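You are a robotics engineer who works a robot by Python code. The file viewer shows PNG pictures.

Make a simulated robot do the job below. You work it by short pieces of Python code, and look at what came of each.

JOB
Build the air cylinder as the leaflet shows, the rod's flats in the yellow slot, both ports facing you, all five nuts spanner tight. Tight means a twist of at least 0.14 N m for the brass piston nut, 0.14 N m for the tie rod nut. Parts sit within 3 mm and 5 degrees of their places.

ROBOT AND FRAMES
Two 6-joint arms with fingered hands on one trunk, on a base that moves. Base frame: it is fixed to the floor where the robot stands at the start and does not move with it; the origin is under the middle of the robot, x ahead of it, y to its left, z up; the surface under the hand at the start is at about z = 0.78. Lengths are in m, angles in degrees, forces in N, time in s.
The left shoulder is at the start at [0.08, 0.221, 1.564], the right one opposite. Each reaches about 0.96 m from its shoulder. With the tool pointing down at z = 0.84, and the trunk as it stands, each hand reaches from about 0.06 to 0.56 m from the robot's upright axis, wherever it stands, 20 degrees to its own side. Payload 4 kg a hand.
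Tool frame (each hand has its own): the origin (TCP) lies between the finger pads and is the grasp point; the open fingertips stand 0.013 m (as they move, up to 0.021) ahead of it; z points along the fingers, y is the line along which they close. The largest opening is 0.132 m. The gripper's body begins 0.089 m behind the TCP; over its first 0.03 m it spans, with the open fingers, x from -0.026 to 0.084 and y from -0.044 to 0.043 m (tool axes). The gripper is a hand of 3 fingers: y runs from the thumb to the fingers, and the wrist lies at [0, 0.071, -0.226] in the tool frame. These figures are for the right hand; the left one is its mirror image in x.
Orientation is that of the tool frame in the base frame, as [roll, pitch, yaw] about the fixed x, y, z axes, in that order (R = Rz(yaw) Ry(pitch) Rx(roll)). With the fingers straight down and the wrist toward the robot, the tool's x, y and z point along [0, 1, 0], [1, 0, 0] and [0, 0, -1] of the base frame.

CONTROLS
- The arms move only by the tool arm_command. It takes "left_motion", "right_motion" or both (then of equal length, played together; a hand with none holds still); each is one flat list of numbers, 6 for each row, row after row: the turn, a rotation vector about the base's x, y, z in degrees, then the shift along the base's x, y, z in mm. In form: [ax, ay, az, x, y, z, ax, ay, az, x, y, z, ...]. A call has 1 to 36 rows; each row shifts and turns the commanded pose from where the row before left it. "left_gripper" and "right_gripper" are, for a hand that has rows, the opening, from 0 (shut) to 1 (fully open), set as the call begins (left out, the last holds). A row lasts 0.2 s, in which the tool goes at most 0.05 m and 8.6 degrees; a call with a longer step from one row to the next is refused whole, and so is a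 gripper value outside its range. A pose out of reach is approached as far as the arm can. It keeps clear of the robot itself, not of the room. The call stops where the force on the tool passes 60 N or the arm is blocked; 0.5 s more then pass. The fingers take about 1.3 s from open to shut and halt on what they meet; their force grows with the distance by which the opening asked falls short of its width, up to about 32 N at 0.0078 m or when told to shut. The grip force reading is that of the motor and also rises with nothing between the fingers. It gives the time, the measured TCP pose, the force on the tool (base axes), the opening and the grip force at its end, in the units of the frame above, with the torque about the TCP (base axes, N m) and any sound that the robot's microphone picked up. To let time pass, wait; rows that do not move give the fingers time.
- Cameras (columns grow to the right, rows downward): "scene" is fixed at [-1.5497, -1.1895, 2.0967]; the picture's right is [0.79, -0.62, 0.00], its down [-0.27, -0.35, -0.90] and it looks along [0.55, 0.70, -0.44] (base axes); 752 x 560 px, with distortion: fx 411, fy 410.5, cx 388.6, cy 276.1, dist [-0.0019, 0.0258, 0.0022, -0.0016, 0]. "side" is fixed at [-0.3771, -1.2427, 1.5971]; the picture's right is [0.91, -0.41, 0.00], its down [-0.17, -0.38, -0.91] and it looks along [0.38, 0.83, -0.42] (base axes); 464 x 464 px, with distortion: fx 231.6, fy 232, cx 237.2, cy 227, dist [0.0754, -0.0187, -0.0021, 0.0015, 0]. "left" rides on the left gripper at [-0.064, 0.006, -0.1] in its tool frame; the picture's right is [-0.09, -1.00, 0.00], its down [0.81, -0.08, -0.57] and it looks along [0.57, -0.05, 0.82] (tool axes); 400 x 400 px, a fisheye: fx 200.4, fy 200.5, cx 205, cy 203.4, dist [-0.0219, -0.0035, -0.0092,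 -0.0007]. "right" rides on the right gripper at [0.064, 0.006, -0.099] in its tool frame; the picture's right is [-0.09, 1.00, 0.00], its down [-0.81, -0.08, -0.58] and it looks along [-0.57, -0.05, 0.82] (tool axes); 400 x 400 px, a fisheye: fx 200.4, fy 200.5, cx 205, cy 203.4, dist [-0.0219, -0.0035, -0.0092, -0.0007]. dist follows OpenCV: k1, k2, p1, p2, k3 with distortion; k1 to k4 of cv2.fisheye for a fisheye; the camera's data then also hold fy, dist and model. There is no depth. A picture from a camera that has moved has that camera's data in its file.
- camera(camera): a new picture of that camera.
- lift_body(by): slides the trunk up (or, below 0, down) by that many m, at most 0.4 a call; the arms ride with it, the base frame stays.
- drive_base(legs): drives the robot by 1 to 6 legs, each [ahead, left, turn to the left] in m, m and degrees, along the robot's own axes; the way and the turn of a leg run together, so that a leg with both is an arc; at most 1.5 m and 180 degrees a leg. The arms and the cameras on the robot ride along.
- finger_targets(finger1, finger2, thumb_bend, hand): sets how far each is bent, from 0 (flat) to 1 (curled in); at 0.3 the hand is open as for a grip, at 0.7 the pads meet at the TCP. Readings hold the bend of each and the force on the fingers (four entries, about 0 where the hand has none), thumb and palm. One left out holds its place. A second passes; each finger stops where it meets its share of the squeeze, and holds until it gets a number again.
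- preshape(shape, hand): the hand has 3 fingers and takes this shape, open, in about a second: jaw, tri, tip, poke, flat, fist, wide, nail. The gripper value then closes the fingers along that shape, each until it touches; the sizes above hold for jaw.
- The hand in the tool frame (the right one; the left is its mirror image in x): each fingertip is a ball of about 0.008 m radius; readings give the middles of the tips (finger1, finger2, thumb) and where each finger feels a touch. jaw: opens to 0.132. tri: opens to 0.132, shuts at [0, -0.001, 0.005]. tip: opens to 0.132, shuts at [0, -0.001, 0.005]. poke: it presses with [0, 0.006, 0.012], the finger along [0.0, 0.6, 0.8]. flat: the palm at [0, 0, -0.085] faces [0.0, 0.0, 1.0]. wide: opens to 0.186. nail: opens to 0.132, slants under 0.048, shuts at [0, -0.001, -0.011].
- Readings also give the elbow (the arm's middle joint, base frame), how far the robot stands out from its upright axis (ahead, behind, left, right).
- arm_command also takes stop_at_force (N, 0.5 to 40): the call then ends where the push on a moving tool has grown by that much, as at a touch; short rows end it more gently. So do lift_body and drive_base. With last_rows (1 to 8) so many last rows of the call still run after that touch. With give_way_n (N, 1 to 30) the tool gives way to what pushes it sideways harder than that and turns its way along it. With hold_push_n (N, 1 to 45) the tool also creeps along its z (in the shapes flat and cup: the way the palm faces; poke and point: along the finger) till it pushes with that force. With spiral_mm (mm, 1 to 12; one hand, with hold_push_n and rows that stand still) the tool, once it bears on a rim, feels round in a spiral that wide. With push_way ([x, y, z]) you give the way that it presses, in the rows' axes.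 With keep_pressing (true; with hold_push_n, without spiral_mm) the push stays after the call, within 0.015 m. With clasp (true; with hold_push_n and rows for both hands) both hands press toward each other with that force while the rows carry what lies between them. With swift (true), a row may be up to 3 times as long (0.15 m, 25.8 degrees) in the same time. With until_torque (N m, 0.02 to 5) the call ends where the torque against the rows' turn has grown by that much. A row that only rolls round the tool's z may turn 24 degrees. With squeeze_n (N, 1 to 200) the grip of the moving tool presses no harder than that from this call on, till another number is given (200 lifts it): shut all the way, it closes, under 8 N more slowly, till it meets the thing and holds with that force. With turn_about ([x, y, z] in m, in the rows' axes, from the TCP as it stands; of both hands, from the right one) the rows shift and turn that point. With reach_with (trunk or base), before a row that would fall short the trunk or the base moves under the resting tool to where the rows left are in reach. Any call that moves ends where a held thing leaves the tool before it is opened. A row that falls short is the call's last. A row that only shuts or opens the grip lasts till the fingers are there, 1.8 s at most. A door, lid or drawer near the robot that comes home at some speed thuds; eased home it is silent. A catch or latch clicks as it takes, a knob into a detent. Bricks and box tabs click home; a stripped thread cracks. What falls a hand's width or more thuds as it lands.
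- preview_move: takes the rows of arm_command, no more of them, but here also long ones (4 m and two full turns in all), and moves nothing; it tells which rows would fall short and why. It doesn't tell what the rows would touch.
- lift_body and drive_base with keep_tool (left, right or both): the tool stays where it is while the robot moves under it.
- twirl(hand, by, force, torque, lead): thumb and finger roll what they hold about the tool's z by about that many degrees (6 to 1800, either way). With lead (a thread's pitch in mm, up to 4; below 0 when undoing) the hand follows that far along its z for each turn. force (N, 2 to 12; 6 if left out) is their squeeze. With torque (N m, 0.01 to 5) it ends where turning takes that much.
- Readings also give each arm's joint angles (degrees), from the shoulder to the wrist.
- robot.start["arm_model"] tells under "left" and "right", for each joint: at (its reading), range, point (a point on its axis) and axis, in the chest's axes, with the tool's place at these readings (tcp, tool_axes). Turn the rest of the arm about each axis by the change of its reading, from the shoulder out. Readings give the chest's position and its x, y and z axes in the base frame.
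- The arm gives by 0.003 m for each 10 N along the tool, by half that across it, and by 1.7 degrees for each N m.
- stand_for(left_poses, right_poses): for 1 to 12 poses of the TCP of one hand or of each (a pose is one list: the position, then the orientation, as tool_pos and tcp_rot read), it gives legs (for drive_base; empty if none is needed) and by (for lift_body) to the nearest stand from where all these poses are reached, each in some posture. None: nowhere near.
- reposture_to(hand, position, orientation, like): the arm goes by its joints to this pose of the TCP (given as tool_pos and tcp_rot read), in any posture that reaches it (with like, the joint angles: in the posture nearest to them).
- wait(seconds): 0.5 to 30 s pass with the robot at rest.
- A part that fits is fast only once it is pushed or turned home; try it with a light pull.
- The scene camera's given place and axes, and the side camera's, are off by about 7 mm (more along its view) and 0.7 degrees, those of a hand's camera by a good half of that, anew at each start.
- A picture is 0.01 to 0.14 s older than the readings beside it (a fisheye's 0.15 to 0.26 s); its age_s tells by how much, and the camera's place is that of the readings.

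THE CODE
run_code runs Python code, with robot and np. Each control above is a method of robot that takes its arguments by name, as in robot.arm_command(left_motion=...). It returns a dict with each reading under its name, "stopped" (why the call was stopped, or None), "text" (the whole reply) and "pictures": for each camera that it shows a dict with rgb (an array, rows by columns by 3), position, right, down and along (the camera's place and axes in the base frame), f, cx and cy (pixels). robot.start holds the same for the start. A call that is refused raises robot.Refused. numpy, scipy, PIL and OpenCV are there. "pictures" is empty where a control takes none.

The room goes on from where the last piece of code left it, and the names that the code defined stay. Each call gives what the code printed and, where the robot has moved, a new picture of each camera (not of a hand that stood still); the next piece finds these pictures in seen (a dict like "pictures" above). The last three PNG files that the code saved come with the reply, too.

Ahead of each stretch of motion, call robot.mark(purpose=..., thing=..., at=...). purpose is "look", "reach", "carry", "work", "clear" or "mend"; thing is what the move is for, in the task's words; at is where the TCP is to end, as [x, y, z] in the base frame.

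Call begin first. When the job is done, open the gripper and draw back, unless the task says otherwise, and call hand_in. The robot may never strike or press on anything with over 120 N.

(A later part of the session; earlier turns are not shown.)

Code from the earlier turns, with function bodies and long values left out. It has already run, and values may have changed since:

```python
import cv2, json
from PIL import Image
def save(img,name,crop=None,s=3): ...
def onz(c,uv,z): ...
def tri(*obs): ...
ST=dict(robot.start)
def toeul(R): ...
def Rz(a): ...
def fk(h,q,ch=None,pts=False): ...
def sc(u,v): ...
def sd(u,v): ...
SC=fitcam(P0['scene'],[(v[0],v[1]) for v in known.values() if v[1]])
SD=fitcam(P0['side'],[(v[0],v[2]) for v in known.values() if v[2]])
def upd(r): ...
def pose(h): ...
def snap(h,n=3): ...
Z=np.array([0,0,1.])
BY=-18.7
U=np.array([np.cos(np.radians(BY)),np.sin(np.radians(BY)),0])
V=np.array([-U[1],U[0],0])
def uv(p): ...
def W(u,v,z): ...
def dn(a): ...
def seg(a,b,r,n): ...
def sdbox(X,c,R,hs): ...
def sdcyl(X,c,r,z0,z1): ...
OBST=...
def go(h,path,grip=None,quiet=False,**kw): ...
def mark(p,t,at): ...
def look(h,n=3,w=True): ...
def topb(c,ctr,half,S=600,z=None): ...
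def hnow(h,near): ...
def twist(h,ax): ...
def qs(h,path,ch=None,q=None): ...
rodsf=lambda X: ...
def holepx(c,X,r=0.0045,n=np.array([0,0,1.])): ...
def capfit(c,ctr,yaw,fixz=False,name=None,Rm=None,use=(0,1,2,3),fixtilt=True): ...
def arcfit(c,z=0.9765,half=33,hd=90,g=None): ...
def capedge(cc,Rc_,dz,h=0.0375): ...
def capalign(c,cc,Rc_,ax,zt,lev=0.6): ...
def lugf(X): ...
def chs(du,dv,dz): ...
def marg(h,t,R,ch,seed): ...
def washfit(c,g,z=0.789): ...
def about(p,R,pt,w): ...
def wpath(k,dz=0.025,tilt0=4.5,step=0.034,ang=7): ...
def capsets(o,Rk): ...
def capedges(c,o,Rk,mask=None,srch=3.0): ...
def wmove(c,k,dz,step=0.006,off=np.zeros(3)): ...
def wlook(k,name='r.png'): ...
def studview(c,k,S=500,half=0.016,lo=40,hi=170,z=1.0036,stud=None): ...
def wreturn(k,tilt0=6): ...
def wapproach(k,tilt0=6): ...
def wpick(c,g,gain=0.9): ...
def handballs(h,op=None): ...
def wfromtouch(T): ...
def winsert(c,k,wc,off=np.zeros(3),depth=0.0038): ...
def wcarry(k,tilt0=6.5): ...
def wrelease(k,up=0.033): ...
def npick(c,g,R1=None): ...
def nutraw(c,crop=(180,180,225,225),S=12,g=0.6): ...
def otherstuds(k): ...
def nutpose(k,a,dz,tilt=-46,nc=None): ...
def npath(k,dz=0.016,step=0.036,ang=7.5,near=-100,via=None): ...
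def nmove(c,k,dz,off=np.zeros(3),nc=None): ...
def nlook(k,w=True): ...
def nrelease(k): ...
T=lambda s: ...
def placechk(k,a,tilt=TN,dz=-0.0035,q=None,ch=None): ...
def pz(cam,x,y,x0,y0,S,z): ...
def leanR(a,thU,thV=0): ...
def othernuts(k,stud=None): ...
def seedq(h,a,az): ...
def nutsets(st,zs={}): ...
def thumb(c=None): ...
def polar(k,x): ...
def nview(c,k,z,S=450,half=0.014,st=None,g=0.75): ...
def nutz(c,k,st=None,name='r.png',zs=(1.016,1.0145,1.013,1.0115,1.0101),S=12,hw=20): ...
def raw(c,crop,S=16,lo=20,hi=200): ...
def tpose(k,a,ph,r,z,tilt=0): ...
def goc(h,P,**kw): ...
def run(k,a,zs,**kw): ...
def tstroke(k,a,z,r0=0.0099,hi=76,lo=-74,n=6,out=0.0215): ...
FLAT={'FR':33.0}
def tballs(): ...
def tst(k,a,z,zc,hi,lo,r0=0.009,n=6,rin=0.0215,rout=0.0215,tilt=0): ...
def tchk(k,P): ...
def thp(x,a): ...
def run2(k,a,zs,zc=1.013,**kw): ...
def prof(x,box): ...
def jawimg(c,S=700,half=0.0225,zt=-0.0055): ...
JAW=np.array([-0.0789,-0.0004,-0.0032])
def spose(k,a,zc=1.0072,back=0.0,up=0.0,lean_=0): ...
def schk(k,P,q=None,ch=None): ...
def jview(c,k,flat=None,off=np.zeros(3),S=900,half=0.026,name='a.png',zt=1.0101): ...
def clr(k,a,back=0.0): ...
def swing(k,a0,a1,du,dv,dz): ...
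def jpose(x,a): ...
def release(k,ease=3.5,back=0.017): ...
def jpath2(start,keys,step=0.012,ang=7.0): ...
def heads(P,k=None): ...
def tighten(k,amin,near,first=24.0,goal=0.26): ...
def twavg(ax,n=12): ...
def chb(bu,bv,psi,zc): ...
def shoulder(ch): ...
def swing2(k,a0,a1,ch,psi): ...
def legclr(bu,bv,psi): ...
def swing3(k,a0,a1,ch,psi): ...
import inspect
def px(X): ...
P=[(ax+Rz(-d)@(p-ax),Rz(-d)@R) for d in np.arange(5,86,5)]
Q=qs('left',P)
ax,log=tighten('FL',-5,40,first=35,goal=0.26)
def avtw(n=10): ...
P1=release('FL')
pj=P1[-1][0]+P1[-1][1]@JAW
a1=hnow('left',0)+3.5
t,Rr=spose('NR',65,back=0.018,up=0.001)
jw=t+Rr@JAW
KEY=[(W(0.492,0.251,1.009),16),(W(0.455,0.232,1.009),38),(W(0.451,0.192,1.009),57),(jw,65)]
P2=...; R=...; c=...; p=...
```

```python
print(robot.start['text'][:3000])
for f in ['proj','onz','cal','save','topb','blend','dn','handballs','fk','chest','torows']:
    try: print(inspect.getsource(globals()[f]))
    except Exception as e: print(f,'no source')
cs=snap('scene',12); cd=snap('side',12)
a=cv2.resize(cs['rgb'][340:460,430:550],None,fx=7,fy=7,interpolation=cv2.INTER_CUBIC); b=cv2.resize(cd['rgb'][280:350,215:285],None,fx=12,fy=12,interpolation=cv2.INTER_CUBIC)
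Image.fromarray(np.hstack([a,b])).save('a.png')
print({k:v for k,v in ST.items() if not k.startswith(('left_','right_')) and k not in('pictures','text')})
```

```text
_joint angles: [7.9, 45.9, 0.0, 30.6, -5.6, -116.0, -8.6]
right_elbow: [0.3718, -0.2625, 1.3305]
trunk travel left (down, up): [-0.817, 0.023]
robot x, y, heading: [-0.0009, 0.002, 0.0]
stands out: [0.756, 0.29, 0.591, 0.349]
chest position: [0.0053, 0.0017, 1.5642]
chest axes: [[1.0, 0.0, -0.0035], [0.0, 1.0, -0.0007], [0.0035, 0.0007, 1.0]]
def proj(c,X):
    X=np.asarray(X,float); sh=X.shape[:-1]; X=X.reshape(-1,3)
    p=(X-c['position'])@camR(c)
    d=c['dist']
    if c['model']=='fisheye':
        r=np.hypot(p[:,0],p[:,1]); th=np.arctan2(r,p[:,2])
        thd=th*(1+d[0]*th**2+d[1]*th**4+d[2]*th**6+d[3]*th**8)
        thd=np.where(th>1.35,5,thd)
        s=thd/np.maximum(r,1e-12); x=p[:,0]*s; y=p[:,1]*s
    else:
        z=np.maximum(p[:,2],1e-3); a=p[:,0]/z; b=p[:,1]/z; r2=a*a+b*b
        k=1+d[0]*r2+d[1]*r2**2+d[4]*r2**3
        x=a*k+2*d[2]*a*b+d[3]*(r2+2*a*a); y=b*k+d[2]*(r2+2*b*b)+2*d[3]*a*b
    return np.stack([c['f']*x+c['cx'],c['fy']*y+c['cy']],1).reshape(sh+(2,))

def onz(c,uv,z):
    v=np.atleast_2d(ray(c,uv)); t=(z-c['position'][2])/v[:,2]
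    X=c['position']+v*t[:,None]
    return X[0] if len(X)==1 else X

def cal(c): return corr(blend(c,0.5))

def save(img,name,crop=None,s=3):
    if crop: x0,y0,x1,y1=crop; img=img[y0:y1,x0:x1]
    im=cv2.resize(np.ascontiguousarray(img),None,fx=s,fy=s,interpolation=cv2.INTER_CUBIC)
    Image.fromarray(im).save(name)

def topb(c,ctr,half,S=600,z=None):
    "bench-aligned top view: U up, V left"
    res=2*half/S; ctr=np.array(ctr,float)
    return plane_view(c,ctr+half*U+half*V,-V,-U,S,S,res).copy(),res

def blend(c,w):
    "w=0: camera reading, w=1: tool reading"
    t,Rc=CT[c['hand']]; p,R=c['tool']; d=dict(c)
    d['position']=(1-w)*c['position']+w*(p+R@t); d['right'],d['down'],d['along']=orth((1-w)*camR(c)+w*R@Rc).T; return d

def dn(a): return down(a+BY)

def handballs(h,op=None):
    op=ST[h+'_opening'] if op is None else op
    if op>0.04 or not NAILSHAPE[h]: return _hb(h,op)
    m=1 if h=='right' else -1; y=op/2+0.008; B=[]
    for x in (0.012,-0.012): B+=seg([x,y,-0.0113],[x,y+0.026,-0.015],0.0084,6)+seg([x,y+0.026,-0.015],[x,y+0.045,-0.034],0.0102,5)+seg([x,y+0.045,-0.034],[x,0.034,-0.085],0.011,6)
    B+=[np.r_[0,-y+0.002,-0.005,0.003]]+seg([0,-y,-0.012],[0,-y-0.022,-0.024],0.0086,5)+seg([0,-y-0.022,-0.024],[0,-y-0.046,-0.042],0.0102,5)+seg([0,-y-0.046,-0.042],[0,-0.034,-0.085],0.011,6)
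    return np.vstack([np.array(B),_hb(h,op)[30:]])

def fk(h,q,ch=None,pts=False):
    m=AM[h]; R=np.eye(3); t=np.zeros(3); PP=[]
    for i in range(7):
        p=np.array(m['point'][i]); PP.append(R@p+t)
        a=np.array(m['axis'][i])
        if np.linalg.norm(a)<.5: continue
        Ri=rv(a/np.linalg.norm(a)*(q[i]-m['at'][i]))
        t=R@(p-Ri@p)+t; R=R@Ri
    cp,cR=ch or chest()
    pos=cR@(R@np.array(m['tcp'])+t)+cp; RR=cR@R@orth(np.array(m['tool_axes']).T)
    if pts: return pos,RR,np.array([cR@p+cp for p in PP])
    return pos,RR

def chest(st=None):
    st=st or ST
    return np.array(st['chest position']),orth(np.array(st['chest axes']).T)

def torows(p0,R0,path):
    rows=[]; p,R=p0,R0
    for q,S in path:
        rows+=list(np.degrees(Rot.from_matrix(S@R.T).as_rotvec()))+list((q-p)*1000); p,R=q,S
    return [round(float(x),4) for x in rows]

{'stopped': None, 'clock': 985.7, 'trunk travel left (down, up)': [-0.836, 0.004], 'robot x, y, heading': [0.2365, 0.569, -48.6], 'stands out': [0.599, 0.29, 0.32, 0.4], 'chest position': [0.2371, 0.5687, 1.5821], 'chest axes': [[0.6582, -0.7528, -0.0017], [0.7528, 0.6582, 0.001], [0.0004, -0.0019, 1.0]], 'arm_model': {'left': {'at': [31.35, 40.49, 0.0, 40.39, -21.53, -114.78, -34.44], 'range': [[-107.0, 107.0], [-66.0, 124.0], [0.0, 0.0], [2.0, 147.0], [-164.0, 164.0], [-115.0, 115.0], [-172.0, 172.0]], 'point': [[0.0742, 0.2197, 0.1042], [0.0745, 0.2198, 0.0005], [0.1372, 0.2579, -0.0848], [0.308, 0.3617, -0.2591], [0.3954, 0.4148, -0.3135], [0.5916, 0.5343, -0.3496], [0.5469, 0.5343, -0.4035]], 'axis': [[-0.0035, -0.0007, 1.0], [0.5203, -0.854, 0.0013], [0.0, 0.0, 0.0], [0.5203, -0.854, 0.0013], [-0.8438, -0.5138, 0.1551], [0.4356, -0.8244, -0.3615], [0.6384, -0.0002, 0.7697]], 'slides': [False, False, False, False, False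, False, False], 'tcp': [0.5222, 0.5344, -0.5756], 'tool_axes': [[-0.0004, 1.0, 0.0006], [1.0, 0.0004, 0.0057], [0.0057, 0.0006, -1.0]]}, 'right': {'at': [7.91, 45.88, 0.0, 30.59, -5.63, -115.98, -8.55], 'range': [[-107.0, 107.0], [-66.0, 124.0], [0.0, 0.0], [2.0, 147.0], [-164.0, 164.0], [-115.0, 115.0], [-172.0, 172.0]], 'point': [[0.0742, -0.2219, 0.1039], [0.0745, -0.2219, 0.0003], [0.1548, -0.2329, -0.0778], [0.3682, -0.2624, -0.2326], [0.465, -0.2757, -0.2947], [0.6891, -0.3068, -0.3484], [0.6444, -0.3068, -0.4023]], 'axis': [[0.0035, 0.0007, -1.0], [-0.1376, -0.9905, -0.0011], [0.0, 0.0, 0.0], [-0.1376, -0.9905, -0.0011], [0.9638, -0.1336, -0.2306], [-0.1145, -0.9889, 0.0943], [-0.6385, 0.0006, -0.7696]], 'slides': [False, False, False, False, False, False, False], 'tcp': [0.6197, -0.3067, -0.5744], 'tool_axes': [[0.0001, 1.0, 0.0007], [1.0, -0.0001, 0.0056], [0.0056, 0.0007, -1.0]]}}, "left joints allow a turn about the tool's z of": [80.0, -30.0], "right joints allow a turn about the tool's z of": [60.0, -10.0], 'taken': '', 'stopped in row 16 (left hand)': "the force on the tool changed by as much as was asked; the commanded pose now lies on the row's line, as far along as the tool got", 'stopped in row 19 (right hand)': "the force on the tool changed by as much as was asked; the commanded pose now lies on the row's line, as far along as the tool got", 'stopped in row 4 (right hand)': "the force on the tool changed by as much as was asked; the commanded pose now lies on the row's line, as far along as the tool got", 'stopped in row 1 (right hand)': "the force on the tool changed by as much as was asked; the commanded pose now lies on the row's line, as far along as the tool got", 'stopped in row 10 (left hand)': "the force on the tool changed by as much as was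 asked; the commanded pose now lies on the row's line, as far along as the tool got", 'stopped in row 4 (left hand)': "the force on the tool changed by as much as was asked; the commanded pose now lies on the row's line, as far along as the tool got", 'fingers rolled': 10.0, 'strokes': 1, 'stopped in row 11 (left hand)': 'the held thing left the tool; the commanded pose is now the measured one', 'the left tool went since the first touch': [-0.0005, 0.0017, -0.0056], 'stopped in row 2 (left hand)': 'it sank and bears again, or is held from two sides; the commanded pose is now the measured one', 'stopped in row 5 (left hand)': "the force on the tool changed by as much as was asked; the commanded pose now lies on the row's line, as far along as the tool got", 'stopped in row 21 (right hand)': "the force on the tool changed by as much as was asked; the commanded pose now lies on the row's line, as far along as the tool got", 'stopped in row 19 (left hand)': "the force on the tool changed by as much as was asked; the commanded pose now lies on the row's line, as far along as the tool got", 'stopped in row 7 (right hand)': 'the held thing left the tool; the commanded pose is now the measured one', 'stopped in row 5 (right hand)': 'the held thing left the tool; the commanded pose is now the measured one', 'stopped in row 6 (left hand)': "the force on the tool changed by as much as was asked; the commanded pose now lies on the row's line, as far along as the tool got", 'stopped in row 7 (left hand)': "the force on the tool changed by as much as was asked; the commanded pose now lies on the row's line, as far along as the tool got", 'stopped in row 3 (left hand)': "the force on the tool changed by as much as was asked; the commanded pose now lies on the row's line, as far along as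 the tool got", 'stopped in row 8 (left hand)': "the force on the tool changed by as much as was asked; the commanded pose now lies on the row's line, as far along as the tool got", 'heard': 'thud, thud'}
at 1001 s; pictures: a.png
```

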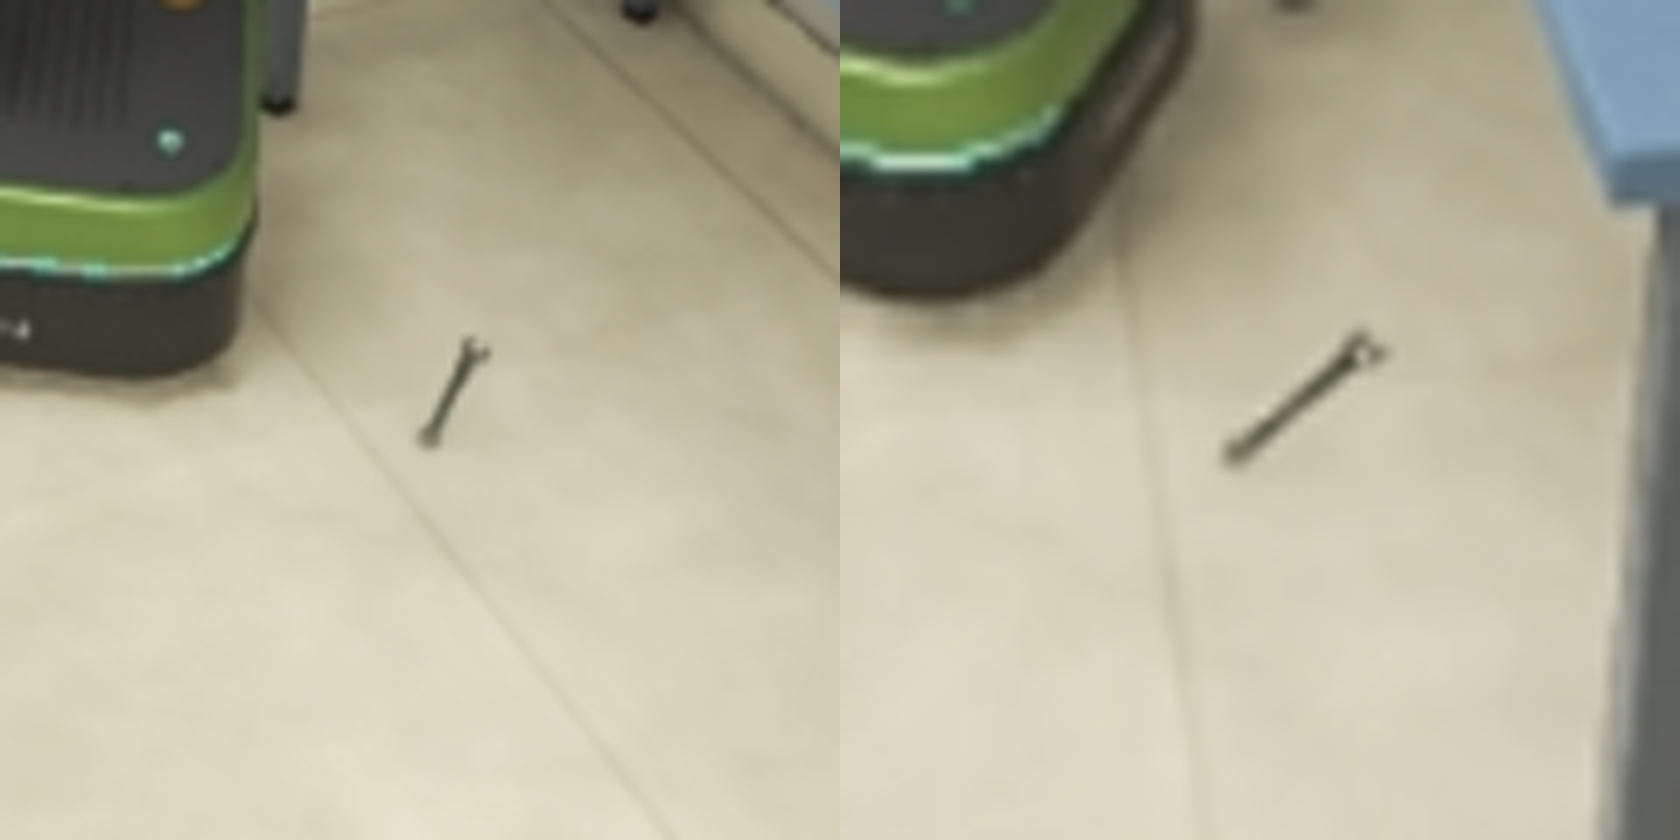

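```python
for c_,pts in ((cs,[(477/7+429.57,352/7+339.57),(429/7+429.57,438/7+339.57)]),(cd,[(525/12+214.54,352/12+279.54),(396/12+214.54,454/12+279.54)])):
    X=onz(c_,pts,0.003); print(np.round(X,3),[uv(x) for x in X],np.linalg.norm(X[0]-X[1]),np.degrees(np.arctan2((X[0]-X[1])@V,(X[0]-X[1])@U)))
import types
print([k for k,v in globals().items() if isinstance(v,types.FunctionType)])
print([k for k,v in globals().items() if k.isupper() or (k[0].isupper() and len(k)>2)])
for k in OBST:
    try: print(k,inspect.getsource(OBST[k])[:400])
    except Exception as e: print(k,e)
```

```text
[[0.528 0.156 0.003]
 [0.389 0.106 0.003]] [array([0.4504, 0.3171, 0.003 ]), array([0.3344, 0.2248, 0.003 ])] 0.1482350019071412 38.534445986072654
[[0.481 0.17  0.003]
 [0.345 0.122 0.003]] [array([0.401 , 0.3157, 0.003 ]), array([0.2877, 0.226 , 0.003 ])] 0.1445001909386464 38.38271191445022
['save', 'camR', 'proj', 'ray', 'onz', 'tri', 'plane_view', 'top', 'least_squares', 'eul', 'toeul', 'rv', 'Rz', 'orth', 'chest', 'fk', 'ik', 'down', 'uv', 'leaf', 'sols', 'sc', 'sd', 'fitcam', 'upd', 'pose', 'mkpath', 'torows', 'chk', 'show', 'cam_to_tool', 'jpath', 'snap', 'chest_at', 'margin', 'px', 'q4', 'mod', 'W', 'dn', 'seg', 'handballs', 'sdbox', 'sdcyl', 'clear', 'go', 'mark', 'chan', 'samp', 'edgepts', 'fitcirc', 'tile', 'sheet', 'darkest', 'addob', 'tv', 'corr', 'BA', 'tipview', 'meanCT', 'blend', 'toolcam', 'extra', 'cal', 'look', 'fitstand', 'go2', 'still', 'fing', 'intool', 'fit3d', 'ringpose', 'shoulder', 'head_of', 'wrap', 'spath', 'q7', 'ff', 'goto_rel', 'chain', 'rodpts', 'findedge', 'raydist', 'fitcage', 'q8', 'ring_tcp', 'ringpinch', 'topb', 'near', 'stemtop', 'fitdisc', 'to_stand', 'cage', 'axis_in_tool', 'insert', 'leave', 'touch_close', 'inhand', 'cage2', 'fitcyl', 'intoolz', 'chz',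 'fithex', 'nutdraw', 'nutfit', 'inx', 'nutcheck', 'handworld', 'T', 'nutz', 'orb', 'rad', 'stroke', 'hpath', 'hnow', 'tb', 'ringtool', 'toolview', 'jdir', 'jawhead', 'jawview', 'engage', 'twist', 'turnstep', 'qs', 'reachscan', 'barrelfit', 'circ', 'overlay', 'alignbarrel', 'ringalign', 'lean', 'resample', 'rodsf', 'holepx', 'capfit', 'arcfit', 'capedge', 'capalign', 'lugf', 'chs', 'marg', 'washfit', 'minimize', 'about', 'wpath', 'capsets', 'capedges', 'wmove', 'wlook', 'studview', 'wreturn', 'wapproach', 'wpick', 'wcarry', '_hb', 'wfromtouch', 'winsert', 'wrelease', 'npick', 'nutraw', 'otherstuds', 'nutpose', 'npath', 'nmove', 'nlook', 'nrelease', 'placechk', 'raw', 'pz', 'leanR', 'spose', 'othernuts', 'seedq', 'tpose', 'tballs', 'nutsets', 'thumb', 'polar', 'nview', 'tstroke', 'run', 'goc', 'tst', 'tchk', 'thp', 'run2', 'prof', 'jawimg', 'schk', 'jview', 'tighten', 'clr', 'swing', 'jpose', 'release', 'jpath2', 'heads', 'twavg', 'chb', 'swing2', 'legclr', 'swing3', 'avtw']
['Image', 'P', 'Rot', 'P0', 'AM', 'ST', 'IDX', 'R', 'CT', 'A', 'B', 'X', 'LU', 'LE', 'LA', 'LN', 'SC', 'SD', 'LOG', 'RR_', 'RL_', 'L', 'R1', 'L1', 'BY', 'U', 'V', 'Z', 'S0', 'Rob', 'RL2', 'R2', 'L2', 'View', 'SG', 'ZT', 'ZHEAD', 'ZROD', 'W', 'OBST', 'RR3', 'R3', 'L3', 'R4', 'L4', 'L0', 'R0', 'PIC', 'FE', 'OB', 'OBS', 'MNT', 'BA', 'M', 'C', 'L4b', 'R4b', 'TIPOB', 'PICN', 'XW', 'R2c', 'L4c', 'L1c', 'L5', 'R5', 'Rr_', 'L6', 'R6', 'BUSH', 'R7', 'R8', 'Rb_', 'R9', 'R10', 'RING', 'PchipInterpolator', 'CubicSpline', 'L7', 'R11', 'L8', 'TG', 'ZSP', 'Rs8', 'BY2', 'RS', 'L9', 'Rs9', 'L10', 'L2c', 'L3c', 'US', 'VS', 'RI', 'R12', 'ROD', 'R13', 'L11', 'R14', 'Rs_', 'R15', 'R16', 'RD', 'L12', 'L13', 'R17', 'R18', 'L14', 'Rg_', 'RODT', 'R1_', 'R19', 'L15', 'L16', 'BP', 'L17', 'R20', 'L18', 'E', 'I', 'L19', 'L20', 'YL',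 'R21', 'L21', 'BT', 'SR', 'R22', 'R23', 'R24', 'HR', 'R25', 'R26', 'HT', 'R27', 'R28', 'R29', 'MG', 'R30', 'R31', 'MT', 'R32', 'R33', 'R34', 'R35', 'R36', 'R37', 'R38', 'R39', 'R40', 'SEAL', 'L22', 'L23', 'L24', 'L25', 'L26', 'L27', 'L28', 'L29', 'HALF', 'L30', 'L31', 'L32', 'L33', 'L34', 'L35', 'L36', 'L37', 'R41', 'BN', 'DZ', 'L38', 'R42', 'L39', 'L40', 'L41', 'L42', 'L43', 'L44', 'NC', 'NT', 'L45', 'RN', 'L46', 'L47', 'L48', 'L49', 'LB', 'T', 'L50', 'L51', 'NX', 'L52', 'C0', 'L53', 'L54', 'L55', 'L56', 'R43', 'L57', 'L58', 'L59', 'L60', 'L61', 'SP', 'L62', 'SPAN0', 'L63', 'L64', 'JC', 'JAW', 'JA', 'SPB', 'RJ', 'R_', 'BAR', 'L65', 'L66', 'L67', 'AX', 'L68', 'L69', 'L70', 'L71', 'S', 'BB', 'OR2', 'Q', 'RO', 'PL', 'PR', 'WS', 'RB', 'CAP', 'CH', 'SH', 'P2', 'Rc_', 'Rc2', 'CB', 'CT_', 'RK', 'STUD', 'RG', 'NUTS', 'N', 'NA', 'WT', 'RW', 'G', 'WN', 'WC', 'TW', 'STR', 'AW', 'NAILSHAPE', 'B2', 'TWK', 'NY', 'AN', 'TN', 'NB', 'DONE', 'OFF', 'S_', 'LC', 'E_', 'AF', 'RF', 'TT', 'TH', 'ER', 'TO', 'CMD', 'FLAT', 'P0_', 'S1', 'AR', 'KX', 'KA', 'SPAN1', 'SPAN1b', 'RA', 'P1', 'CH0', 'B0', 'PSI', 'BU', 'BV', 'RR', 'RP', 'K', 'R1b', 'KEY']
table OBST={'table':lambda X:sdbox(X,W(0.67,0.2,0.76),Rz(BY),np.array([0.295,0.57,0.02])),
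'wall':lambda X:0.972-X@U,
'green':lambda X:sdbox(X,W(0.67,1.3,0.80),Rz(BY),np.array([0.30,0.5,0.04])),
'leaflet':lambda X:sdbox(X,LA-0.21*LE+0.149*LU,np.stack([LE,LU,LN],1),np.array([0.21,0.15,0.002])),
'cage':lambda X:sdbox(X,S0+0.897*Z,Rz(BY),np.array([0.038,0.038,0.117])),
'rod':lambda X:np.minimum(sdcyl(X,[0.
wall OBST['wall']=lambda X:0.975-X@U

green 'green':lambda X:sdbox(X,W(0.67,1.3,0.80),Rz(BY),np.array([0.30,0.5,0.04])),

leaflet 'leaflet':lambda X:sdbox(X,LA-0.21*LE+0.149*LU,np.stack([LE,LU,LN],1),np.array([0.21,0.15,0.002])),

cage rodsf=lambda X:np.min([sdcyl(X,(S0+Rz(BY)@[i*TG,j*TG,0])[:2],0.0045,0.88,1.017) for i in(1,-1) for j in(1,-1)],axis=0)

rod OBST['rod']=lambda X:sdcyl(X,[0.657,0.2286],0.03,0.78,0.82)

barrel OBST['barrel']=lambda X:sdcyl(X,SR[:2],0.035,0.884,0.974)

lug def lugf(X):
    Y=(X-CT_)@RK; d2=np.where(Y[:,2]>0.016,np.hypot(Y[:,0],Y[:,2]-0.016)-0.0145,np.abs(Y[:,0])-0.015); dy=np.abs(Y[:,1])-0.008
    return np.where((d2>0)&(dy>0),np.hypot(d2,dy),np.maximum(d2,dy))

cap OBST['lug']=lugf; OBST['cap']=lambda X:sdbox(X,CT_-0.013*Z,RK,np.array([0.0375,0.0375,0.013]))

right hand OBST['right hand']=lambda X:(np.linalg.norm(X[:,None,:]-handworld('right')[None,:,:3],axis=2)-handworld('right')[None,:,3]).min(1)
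at 1001 s; pictures: none, as the robot has not moved
```

```python
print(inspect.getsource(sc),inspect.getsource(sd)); print(type(SC),type(SD))
cs2=dict(SC); cd2=dict(SD); cs2['rgb']=cs['rgb']; cd2['rgb']=cd['rgb']
for c_,pts in ((cs2,[(477/7+429.57,352/7+339.57),(429/7+429.57,438/7+339.57)]),(cd2,[(525/12+214.54,352/12+279.54),(396/12+214.54,454/12+279.54)])):
    X=onz(c_,pts,0.003); print([uv(x) for x in X],np.linalg.norm(X[0]-X[1]),np.degrees(np.arctan2((X[0]-X[1])@V,(X[0]-X[1])@U)))
def grid(c_,z):
    S=800; im,res=topb(c_,W(-0.1,0.2,z),1.3,S)
    for u in np.arange(-1.25,1.2,0.25):
        y=int(S/2-(u+0.1)/res); cv2.line(im,(0,y),(S,y),(255,0,0) if abs(u)<1e-6 else (0,0,255),1); cv2.putText(im,'%.2f'%u,(2,y-2),0,0.4,(255,0,0),1)
    for v in np.arange(-1,1.5,0.25):
        x=int(S/2-(v-0.2)/res); cv2.line(im,(x,0),(x,S),(255,0,0) if abs(v)<1e-6 else (0,0,255),1); cv2.putText(im,'%.2f'%v,(x+2,12),0,0.4,(255,0,0),1)
    return im
Image.fromarray(np.hstack([grid(cs2,0.0),grid(cs2,0.78)])).save('a.png')
Image.fromarray(np.hstack([grid(cd2,0.0),grid(cd2,0.78)])).save('b.png')
save(cs['rgb'],'c.png',(380,180,700,480),4)
```

```text
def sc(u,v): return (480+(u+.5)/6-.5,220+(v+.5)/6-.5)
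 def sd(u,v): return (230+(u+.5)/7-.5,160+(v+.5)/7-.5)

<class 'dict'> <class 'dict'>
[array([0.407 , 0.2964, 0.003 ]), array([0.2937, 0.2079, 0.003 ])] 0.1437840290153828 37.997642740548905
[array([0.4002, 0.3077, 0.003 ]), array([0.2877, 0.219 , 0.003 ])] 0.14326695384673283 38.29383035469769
at 1001 s; pictures: a.png, b.png, c.png
```

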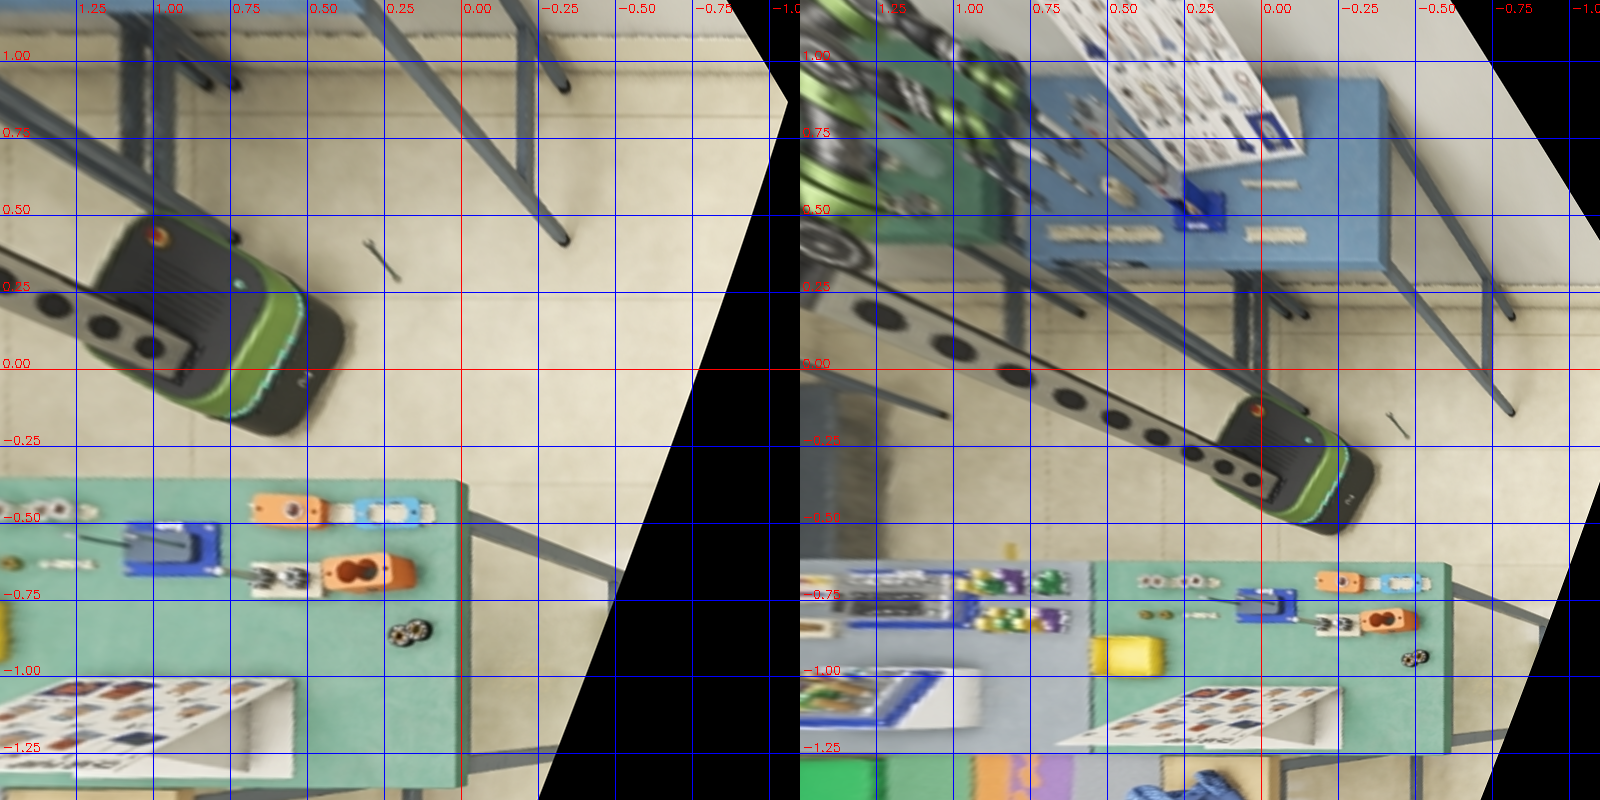

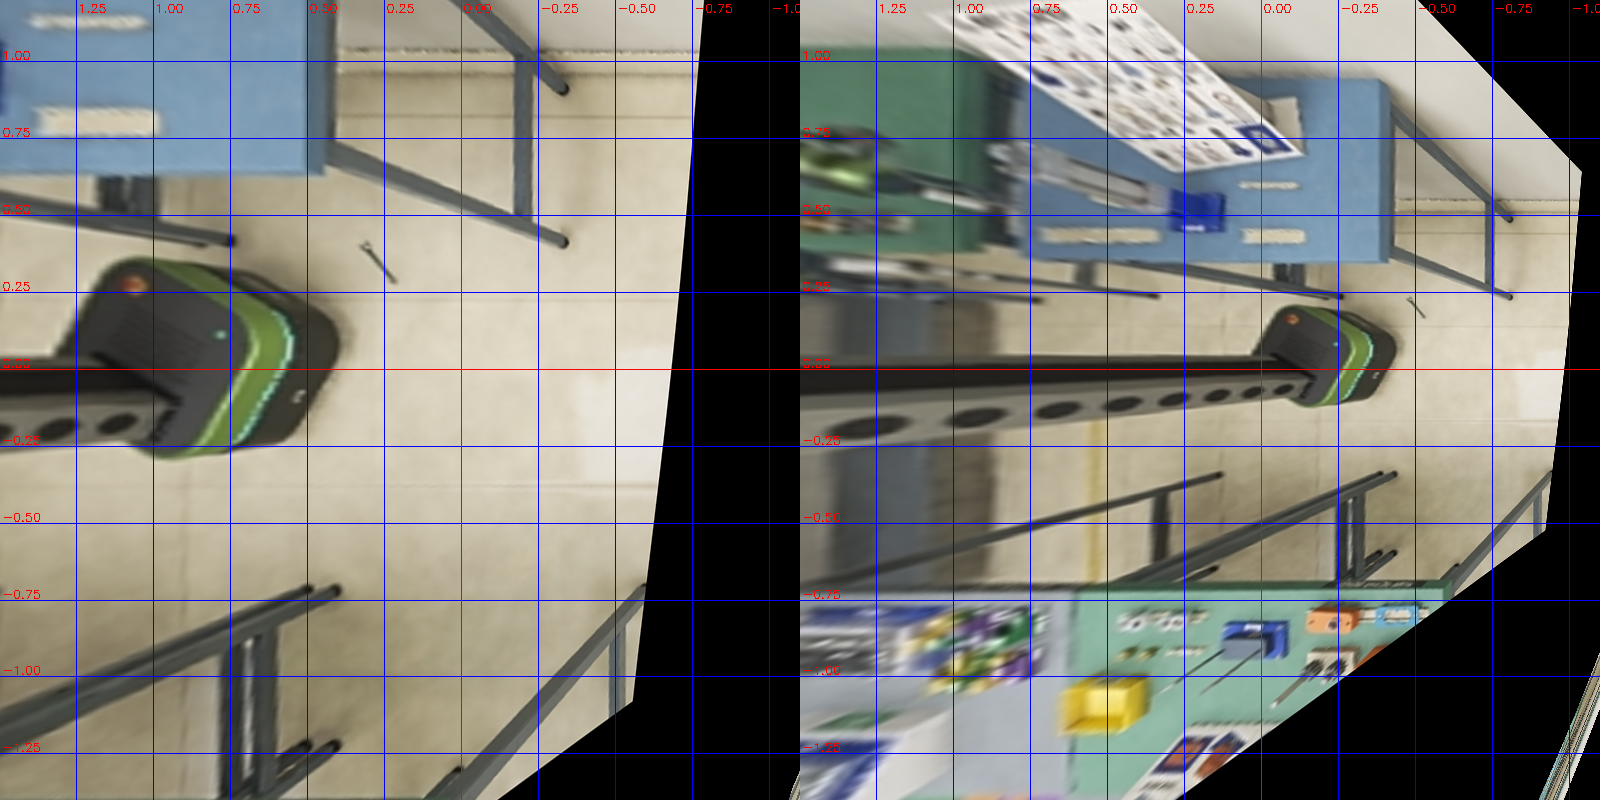

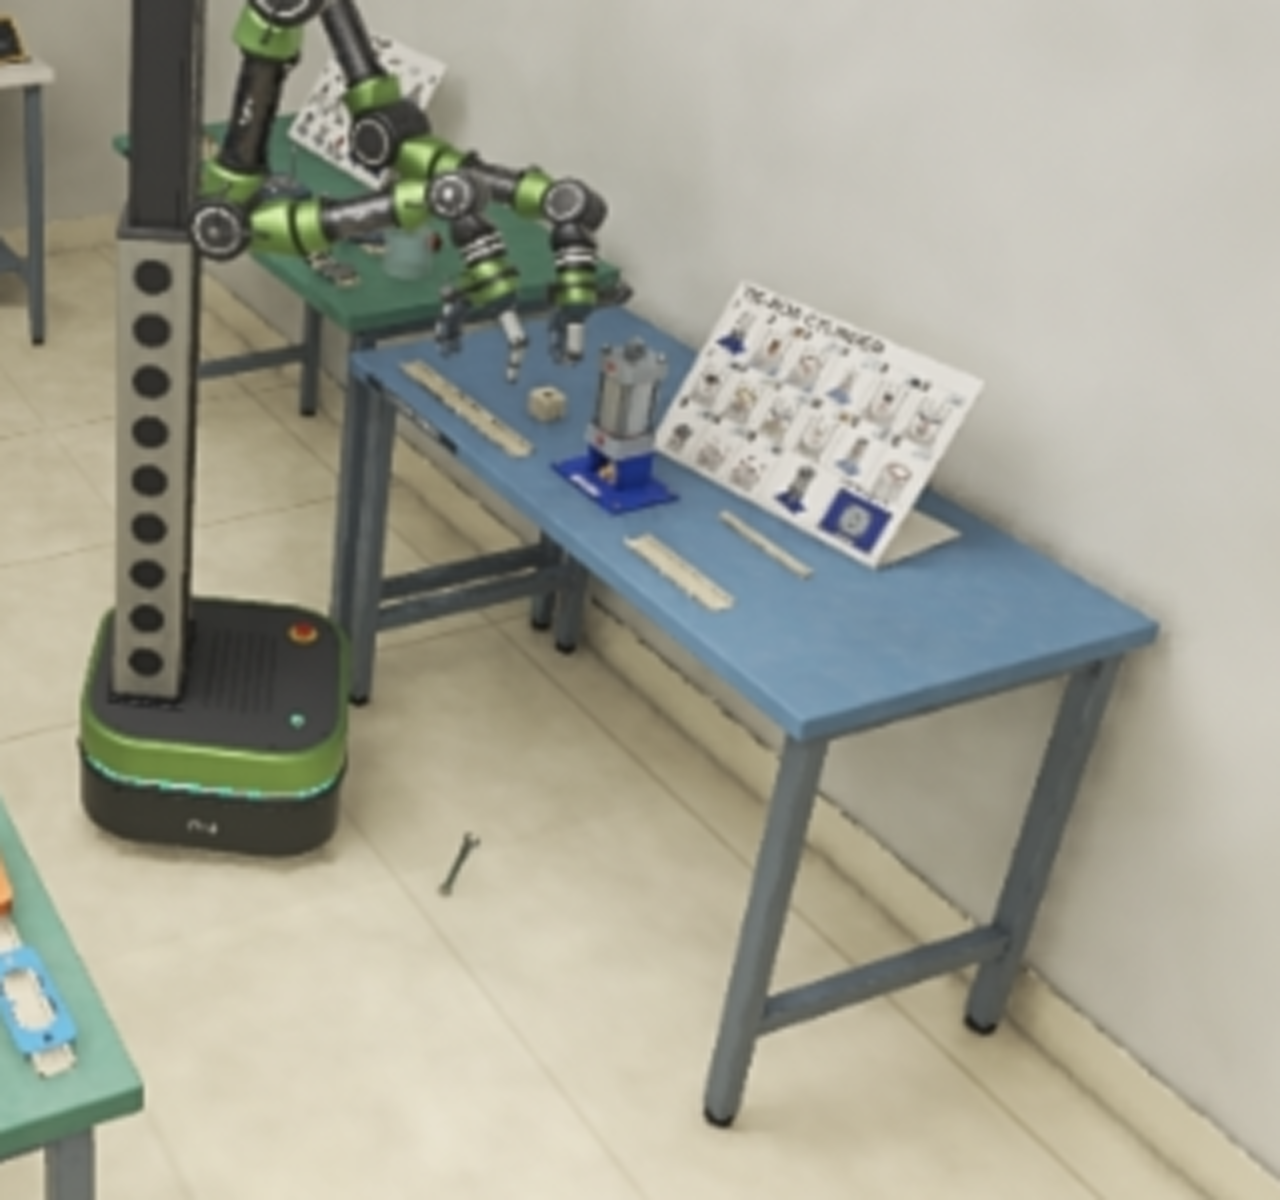

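```python
FS=W(0.347,0.258,0.0); FA=128.2
print(robot.stand_for(left_poses=[list(np.round(FS+0.002*Z,4))+list(np.round(toeul(dn(FA)),2))])['text'])
save(cs['rgb'],'a.png',(390,310,480,400),9); save(cd['rgb'],'b.png',(180,250,250,310),12)
print(ST['right_joint angles'],ST['right_elbow'],uv(ST['right_elbow']),uv(ST['left_elbow']),uv(pose('right')[0]),hnow('right',0))
```

```text
legs: [[0.225, -0.45, 0.0], [0.0, 0.0, -15.0]]
by: -0.8
[14.7, -18.8, 0.0, 129.6, -19.6, -75.9, -150.8] [0.0861, 0.4435, 1.2171] [-0.0606  0.4477  1.2171] [0.2915 0.588  1.26  ] [0.1944 0.141  1.0759] 104.69982546685327
at 1004 s; pictures: scene, side, a.png, b.png
```

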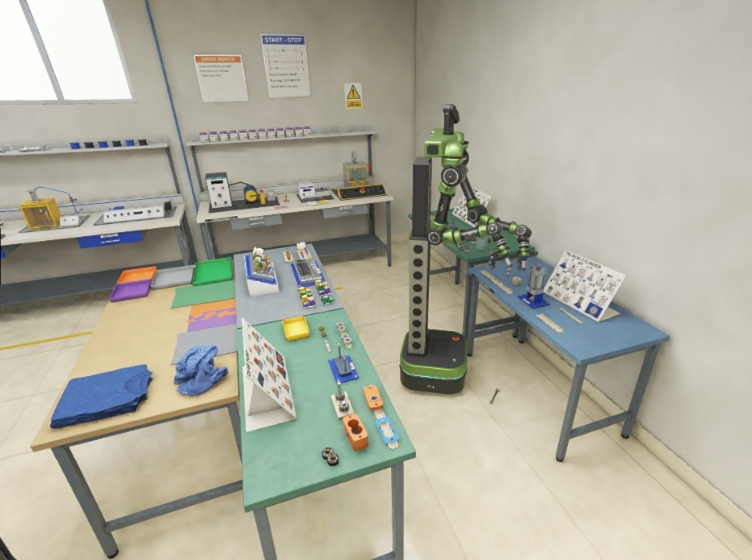

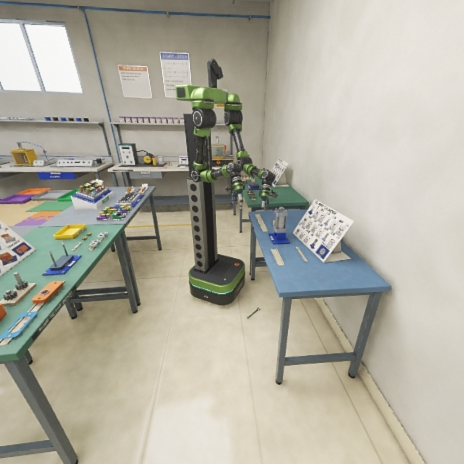

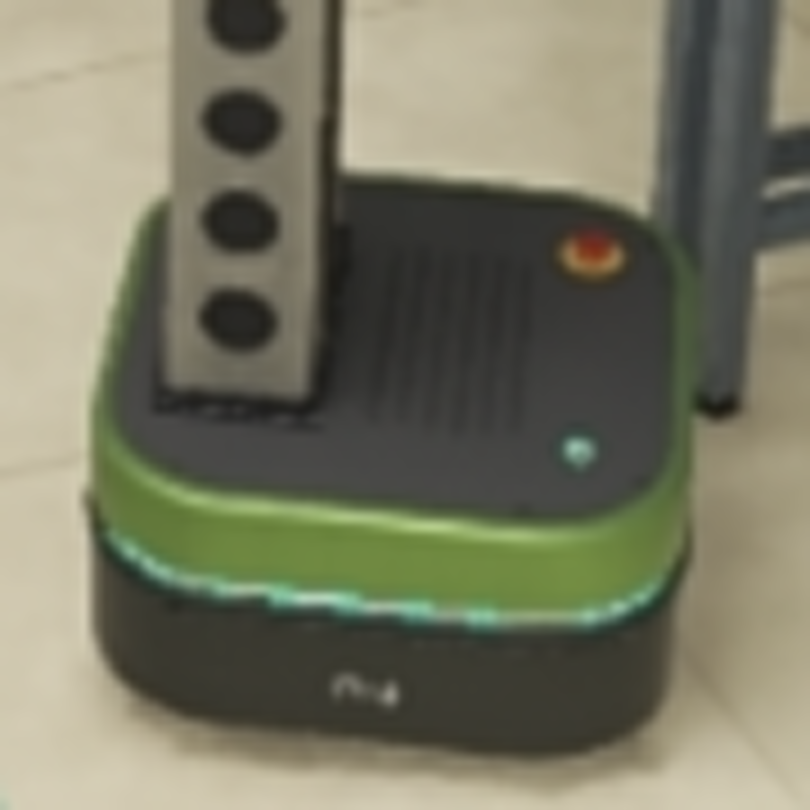

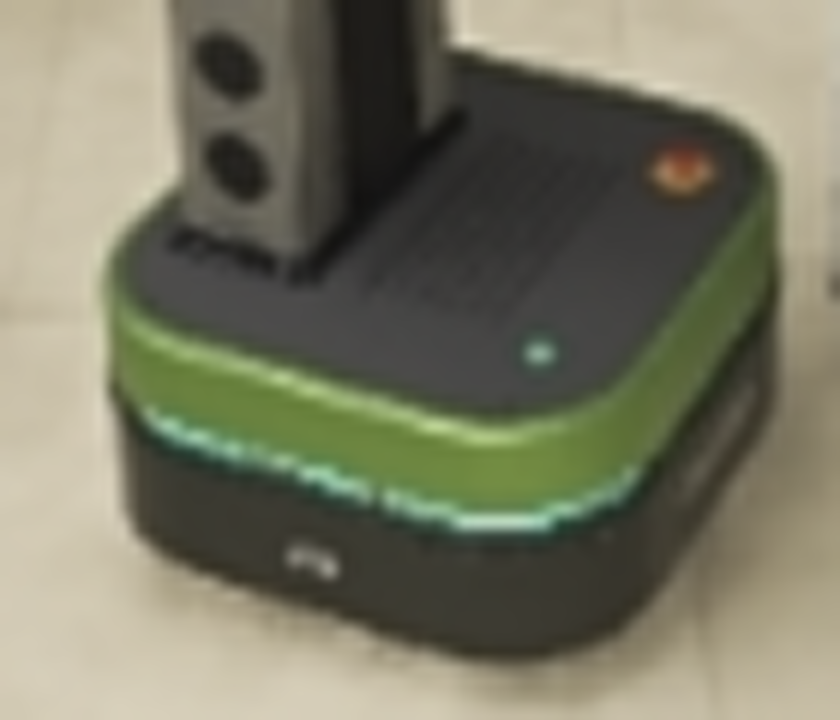

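```python
bx,by_,bh=ST['robot x, y, heading']
for a_,b_ in (((579,451),(539,353)),((593,245),(683,162))):
    X,e=tri((cs2,(a_[0]/9+389.56,a_[1]/9+309.56)),(cd2,(b_[0]/12+179.54,b_[1]/12+249.54))); print(np.round(Rz(-bh)@(X-[bx,by_,0]),3),e)
def body(h,q,ch,op=0.03,ext=None):
    p,R,PP=fk(h,q,ch,True); B=handballs(h,op)
    if ext is not None: B=np.vstack([B,ext])
    A=np.array(seg(PP[0],PP[1],0.075,3)+seg(PP[1],PP[3],0.06,8)+[np.r_[PP[3],0.075]]+seg(PP[3],PP[5],0.055,8))
    return np.vstack([A,np.c_[B[:,:3]@R.T+p,B[:,3]]])
def room(X,bu,bv,psi):
    r=X[:,3]; Y=X[:,:3]; o={}
    o['bench']=(sdbox(Y,W(0.655,0.21,0.735),Rz(BY),np.array([0.30,0.60,0.045]))-r).min()
    o['legs']=min((sdcyl(Y,W(u,v,0)[:2],0.032,0,0.75)-r).min() for u,v in((0.415,0.745),(0.415,-0.335),(0.43,0.85)))
    o['behind']=(sdbox(Y,W(-1.0,0.5,0.45),Rz(BY),np.array([0.36,1.2,0.45]))-r).min()
    L=(Y-W(bu,bv,0))@Rz(BY+psi); q=np.abs(L[:,:2])-(0.26-0.11); d2=np.linalg.norm(np.maximum(q,0),axis=1)+np.minimum(q.max(1),0)-0.11; dz=L[:,2]-0.30
    o['base']=(np.where((d2>0)&(dz>0),np.hypot(d2,dz),np.maximum(d2,dz))-r).min()
    o['column']=(sdbox(L[11:],np.array([-0.14,0,0.7]),np.eye(3),np.array([0.065,0.12,0.7]))-r[11:]).min()
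    o['cyl']=(sdbox(Y,W(0.508,0.192,0.905),Rz(BY),np.array([0.04,0.04,0.128]))-r).min()
    return {k:round(float(v),3) for k,v in o.items()}
for bu,bv,psi in [(-0.15,0.1,0),(-0.2,0.1,0),(-0.2,0.2,0),(-0.15,0.2,-15),(-0.2,0.25,-15),(-0.15,0.3,-30),(-0.2,0.3,-30),(-0.1,0.2,-30),(-0.1,0.3,-30),(-0.05,0.2,-45),(-0.15,0.4,-30)]:
    for zc in (0.78,0.82):
        ch=chb(bu,bv,psi,zc); wv=uv(FS+dn(FA)@[0,0.071,-0.226])[:2]-shoulder(ch); az=np.degrees(np.arctan2(wv[1],wv[0]))
        m,q=marg('left',FS,dn(FA),ch,[az-psi,10,0,45,40,-40,140])
        print((bu,bv,psi,zc),m,np.round(q).astype(int),room(body('left',q,ch),bu,bv,psi) if m>0 else '')
```

```text
[ 0.149 -0.138  0.273] [array([-0.03, -0.36]), array([-0.04,  0.28])]
[0.151 0.123 0.285] [array([-0. , -0.3]), array([-0.04,  0.23])]
(-0.15, 0.1, 0, 0.78) 52 [ -1   8   0  54  45 -45 101] {'bench': 0.336, 'legs': 0.351, 'behind': 0.488, 'base': 0.001, 'column': 0.185, 'cyl': 0.474}
(-0.15, 0.1, 0, 0.82) 34 [ -1  15   0  36  56 -37  87] {'bench': 0.293, 'legs': 0.351, 'behind': 0.488, 'base': 0.038, 'column': 0.227, 'cyl': 0.439}
(-0.2, 0.1, 0, 0.78) 36 [ -1  19   0  38  49 -42  96] {'bench': 0.332, 'legs': 0.351, 'behind': 0.438, 'base': 0.046, 'column': 0.249, 'cyl': 0.481}
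(-0.2, 0.1, 0, 0.82) -99 [ -1  29   0  12  69 -31  71] 
(-0.2, 0.2, 0, 0.78) 30 [-14  23   0  32  49 -32 105] {'bench': 0.313, 'legs': 0.351, 'behind': 0.438, 'base': 0.052, 'column': 0.255, 'cyl': 0.474}
(-0.2, 0.2, 0, 0.82) -99 [-14  30   0  12  75 -23  76] 
(-0.15, 0.2, -15, 0.78) 56 [  2   0   0  64  40 -38 116] {'bench': 0.303, 'legs': 0.351, 'behind': 0.542, 'base': -0.026, 'column': 0.14, 'cyl': 0.441}
(-0.15, 0.2, -15, 0.82) 48 [  2   6   0  50  49 -32 104] {'bench': 0.285, 'legs': 0.351, 'behind': 0.542, 'base': 0.004, 'column': 0.17, 'cyl': 0.437}
(-0.2, 0.25, -15, 0.78) 48 [ -4  12   0  50  40 -33 118] {'bench': 0.323, 'legs': 0.351, 'behind': 0.492, 'base': 0.013, 'column': 0.203, 'cyl': 0.492}
(-0.2, 0.25, -15, 0.82) 24 [ -4  21   0  26  60 -24  96] {'bench': 0.261, 'legs': 0.351, 'behind': 0.492, 'base': 0.059, 'column': 0.255, 'cyl': 0.428}
(-0.15, 0.3, -30, 0.78) 40 [  4  -3   0  68  32 -32 132] {'bench': 0.258, 'legs': 0.349, 'behind': 0.587, 'base': -0.029, 'column': 0.12, 'cyl': 0.422}
(-0.15, 0.3, -30, 0.82) 51 [  4   2   0  54  41 -25 121] {'bench': 0.255, 'legs': 0.35, 'behind': 0.587, 'base': -0.012, 'column': 0.147, 'cyl': 0.422}
(-0.2, 0.3, -30, 0.78) 46 [  7   4   0  59  35 -33 126] {'bench': 0.302, 'legs': 0.351, 'behind': 0.537, 'base': -0.007, 'column': 0.166, 'cyl': 0.467}
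(-0.2, 0.3, -30, 0.82) 41 [  7  10   0  43  48 -25 112] {'bench': 0.276, 'legs': 0.351, 'behind': 0.537, 'base': 0.026, 'column': 0.202, 'cyl': 0.449}
(-0.1, 0.2, -30, 0.78) 51 [ 21 -15   0  79  42 -41 111] {'bench': 0.208, 'legs': 0.351, 'behind': 0.581, 'base': -0.051, 'column': 0.047, 'cyl': 0.338}
(-0.1, 0.2, -30, 0.82) 55 [ 21 -11   0  67  49 -35 102] {'bench': 0.211, 'legs': 0.351, 'behind': 0.607, 'base': -0.035, 'column': 0.073, 'cyl': 0.338}
(-0.1, 0.3, -30, 0.78) 32 [ -1 -10   0  75  28 -30 140] {'bench': 0.208, 'legs': 0.34, 'behind': 0.616, 'base': -0.053, 'column': 0.083, 'cyl': 0.377}
(-0.1, 0.3, -30, 0.82) 42 [ -1  -6   0  62  36 -23 130] {'bench': 0.211, 'legs': 0.34, 'behind': 0.637, 'base': -0.036, 'column': 0.105, 'cyl': 0.377}
(-0.05, 0.2, -45, 0.78) 40 [ 50 -26   0  87  47 -47  94] {'bench': 0.124, 'legs': 0.351, 'behind': 0.59, 'base': -0.046, 'column': -0.01, 'cyl': 0.245}
(-0.05, 0.2, -45, 0.82) 44 [ 50 -22   0  76  53 -42  86] {'bench': 0.128, 'legs': 0.351, 'behind': 0.616, 'base': -0.04, 'column': 0.008, 'cyl': 0.245}
(-0.15, 0.4, -30, 0.78) 17 [-10   6   0  57  18 -25 155] {'bench': 0.254, 'legs': 0.305, 'behind': 0.587, 'base': -0.018, 'column': 0.166, 'cyl': 0.473}
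(-0.15, 0.4, -30, 0.82) 29 [-10  12   0  40  29 -15 143] {'bench': 0.23, 'legs': 0.298, 'behind': 0.587, 'base': 0.017, 'column': 0.202, 'cyl': 0.447}
at 1004 s; pictures: none, as the robot has not moved
```

```python
def stand():
    x,y,h=ST['robot x, y, heading']; b=uv(np.array([x,y,0])); return b[0],b[1],h-BY
def legto(bu,bv,psi):
    u0,v0,p0=stand(); t=psi-p0; d=Rz(-p0)@np.array([bu-u0,bv-v0,0]); l=Rz(-t/2)@d/np.sinc(t/360); return [round(float(l[0]),4),round(float(l[1]),4),round(float(t),2)]
def along(leg,s):
    u0,v0,p0=stand(); t=leg[2]*s; d=Rz(p0+t/2)@np.array([leg[0],leg[1],0])*s*np.sinc(t/360); return u0+d[0],v0+d[1],p0+t
def minroom(L):
    return {k:min(o[k] for o in L) for k in L[0]}
SF=(-0.21,0.09,0.0); leg=legto(*SF); print(stand(),leg,along(leg,1))
for h in('left','right'):
    print(h,minroom([room(body(h,np.array(ST[h+'_joint angles']),chb(*along(leg,s),1.584),op=0.09 if h=='right' else 0),*along(leg,s)) for s in np.linspace(0,1,15)]))
print([legclr(*along(leg,s)) for s in np.linspace(0,1,8)])
ch=chb(*SF,1.584)
for pre in [W(0.22,0.258,1.0),W(0.24,0.258,0.95),W(0.25,0.258,0.92)]:
    m,q=marg('left',pre,dn(FA),ch,[0,0,0,80,40,-50,120]); print(uv(pre),m,np.round(q))
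    print('  ',minroom([room(body('left',q,chb(*SF,z)),*SF) for z in np.linspace(1.584,0.784,41)]))
print('right',minroom([room(body('right',np.array(ST['right_joint angles']),chb(*SF,z),op=0.09),*SF) for z in np.linspace(1.584,0.764,41)]))
for zc in(0.784,0.77):
    m,q=marg('left',FS,dn(FA),chb(*SF,zc),[0,20,0,40,40,-50,100]); print(m,np.round(q),room(body('left',q,chb(*SF,zc)),*SF))
```

```text
(np.float64(0.041586439043686016), np.float64(0.6147876203110028), -29.900000000000002) [-0.1089, -0.5785, 29.9] (np.float64(-0.2099890684462543), np.float64(0.0899655360185293), -3.552713678800501e-15)
left {'bench': 0.23, 'legs': 0.34, 'behind': 0.677, 'base': 0.748, 'column': 0.228, 'cyl': 0.042}
right {'bench': 0.317, 'legs': 0.366, 'behind': 0.453, 'base': 0.769, 'column': 0.031, 'cyl': 0.265}
[np.float64(0.054), np.float64(0.128), np.float64(0.201), np.float64(0.275), np.float64(0.348), np.float64(0.421), np.float64(0.492), np.float64(0.563)]
[0.22  0.258 1.   ] 37 [  1. -11.   0. 110.  32. -75. 125.]
   {'bench': 0.066, 'legs': 0.399, 'behind': 0.398, 'base': 0.034, 'column': 0.078, 'cyl': 0.191}
[0.24  0.258 0.95 ] 47 [  1.  -7.   0.  98.  34. -68. 121.]
   {'bench': 0.046, 'legs': 0.39, 'behind': 0.419, 'base': 0.033, 'column': 0.095, 'cyl': 0.173}
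[0.25  0.258 0.92 ] 51 [  1.  -5.   0.  91.  35. -64. 118.]
   {'bench': 0.036, 'legs': 0.385, 'behind': 0.428, 'base': 0.023, 'column': 0.107, 'cyl': 0.163}
right {'bench': 0.152, 'legs': 0.186, 'behind': 0.347, 'base': 0.022, 'column': 0.031, 'cyl': 0.442}
29 [  1.  23.   0.  31.  52. -40.  90.] {'bench': 0.311, 'legs': 0.351, 'behind': 0.428, 'base': 0.068, 'column': 0.272, 'cyl': 0.46}
38 [  1.  20.   0.  40.  48. -44.  96.] {'bench': 0.342, 'legs': 0.351, 'behind': 0.428, 'base': 0.046, 'column': 0.253, 'cyl': 0.49}
at 1004 s; pictures: none, as the robot has not moved
```

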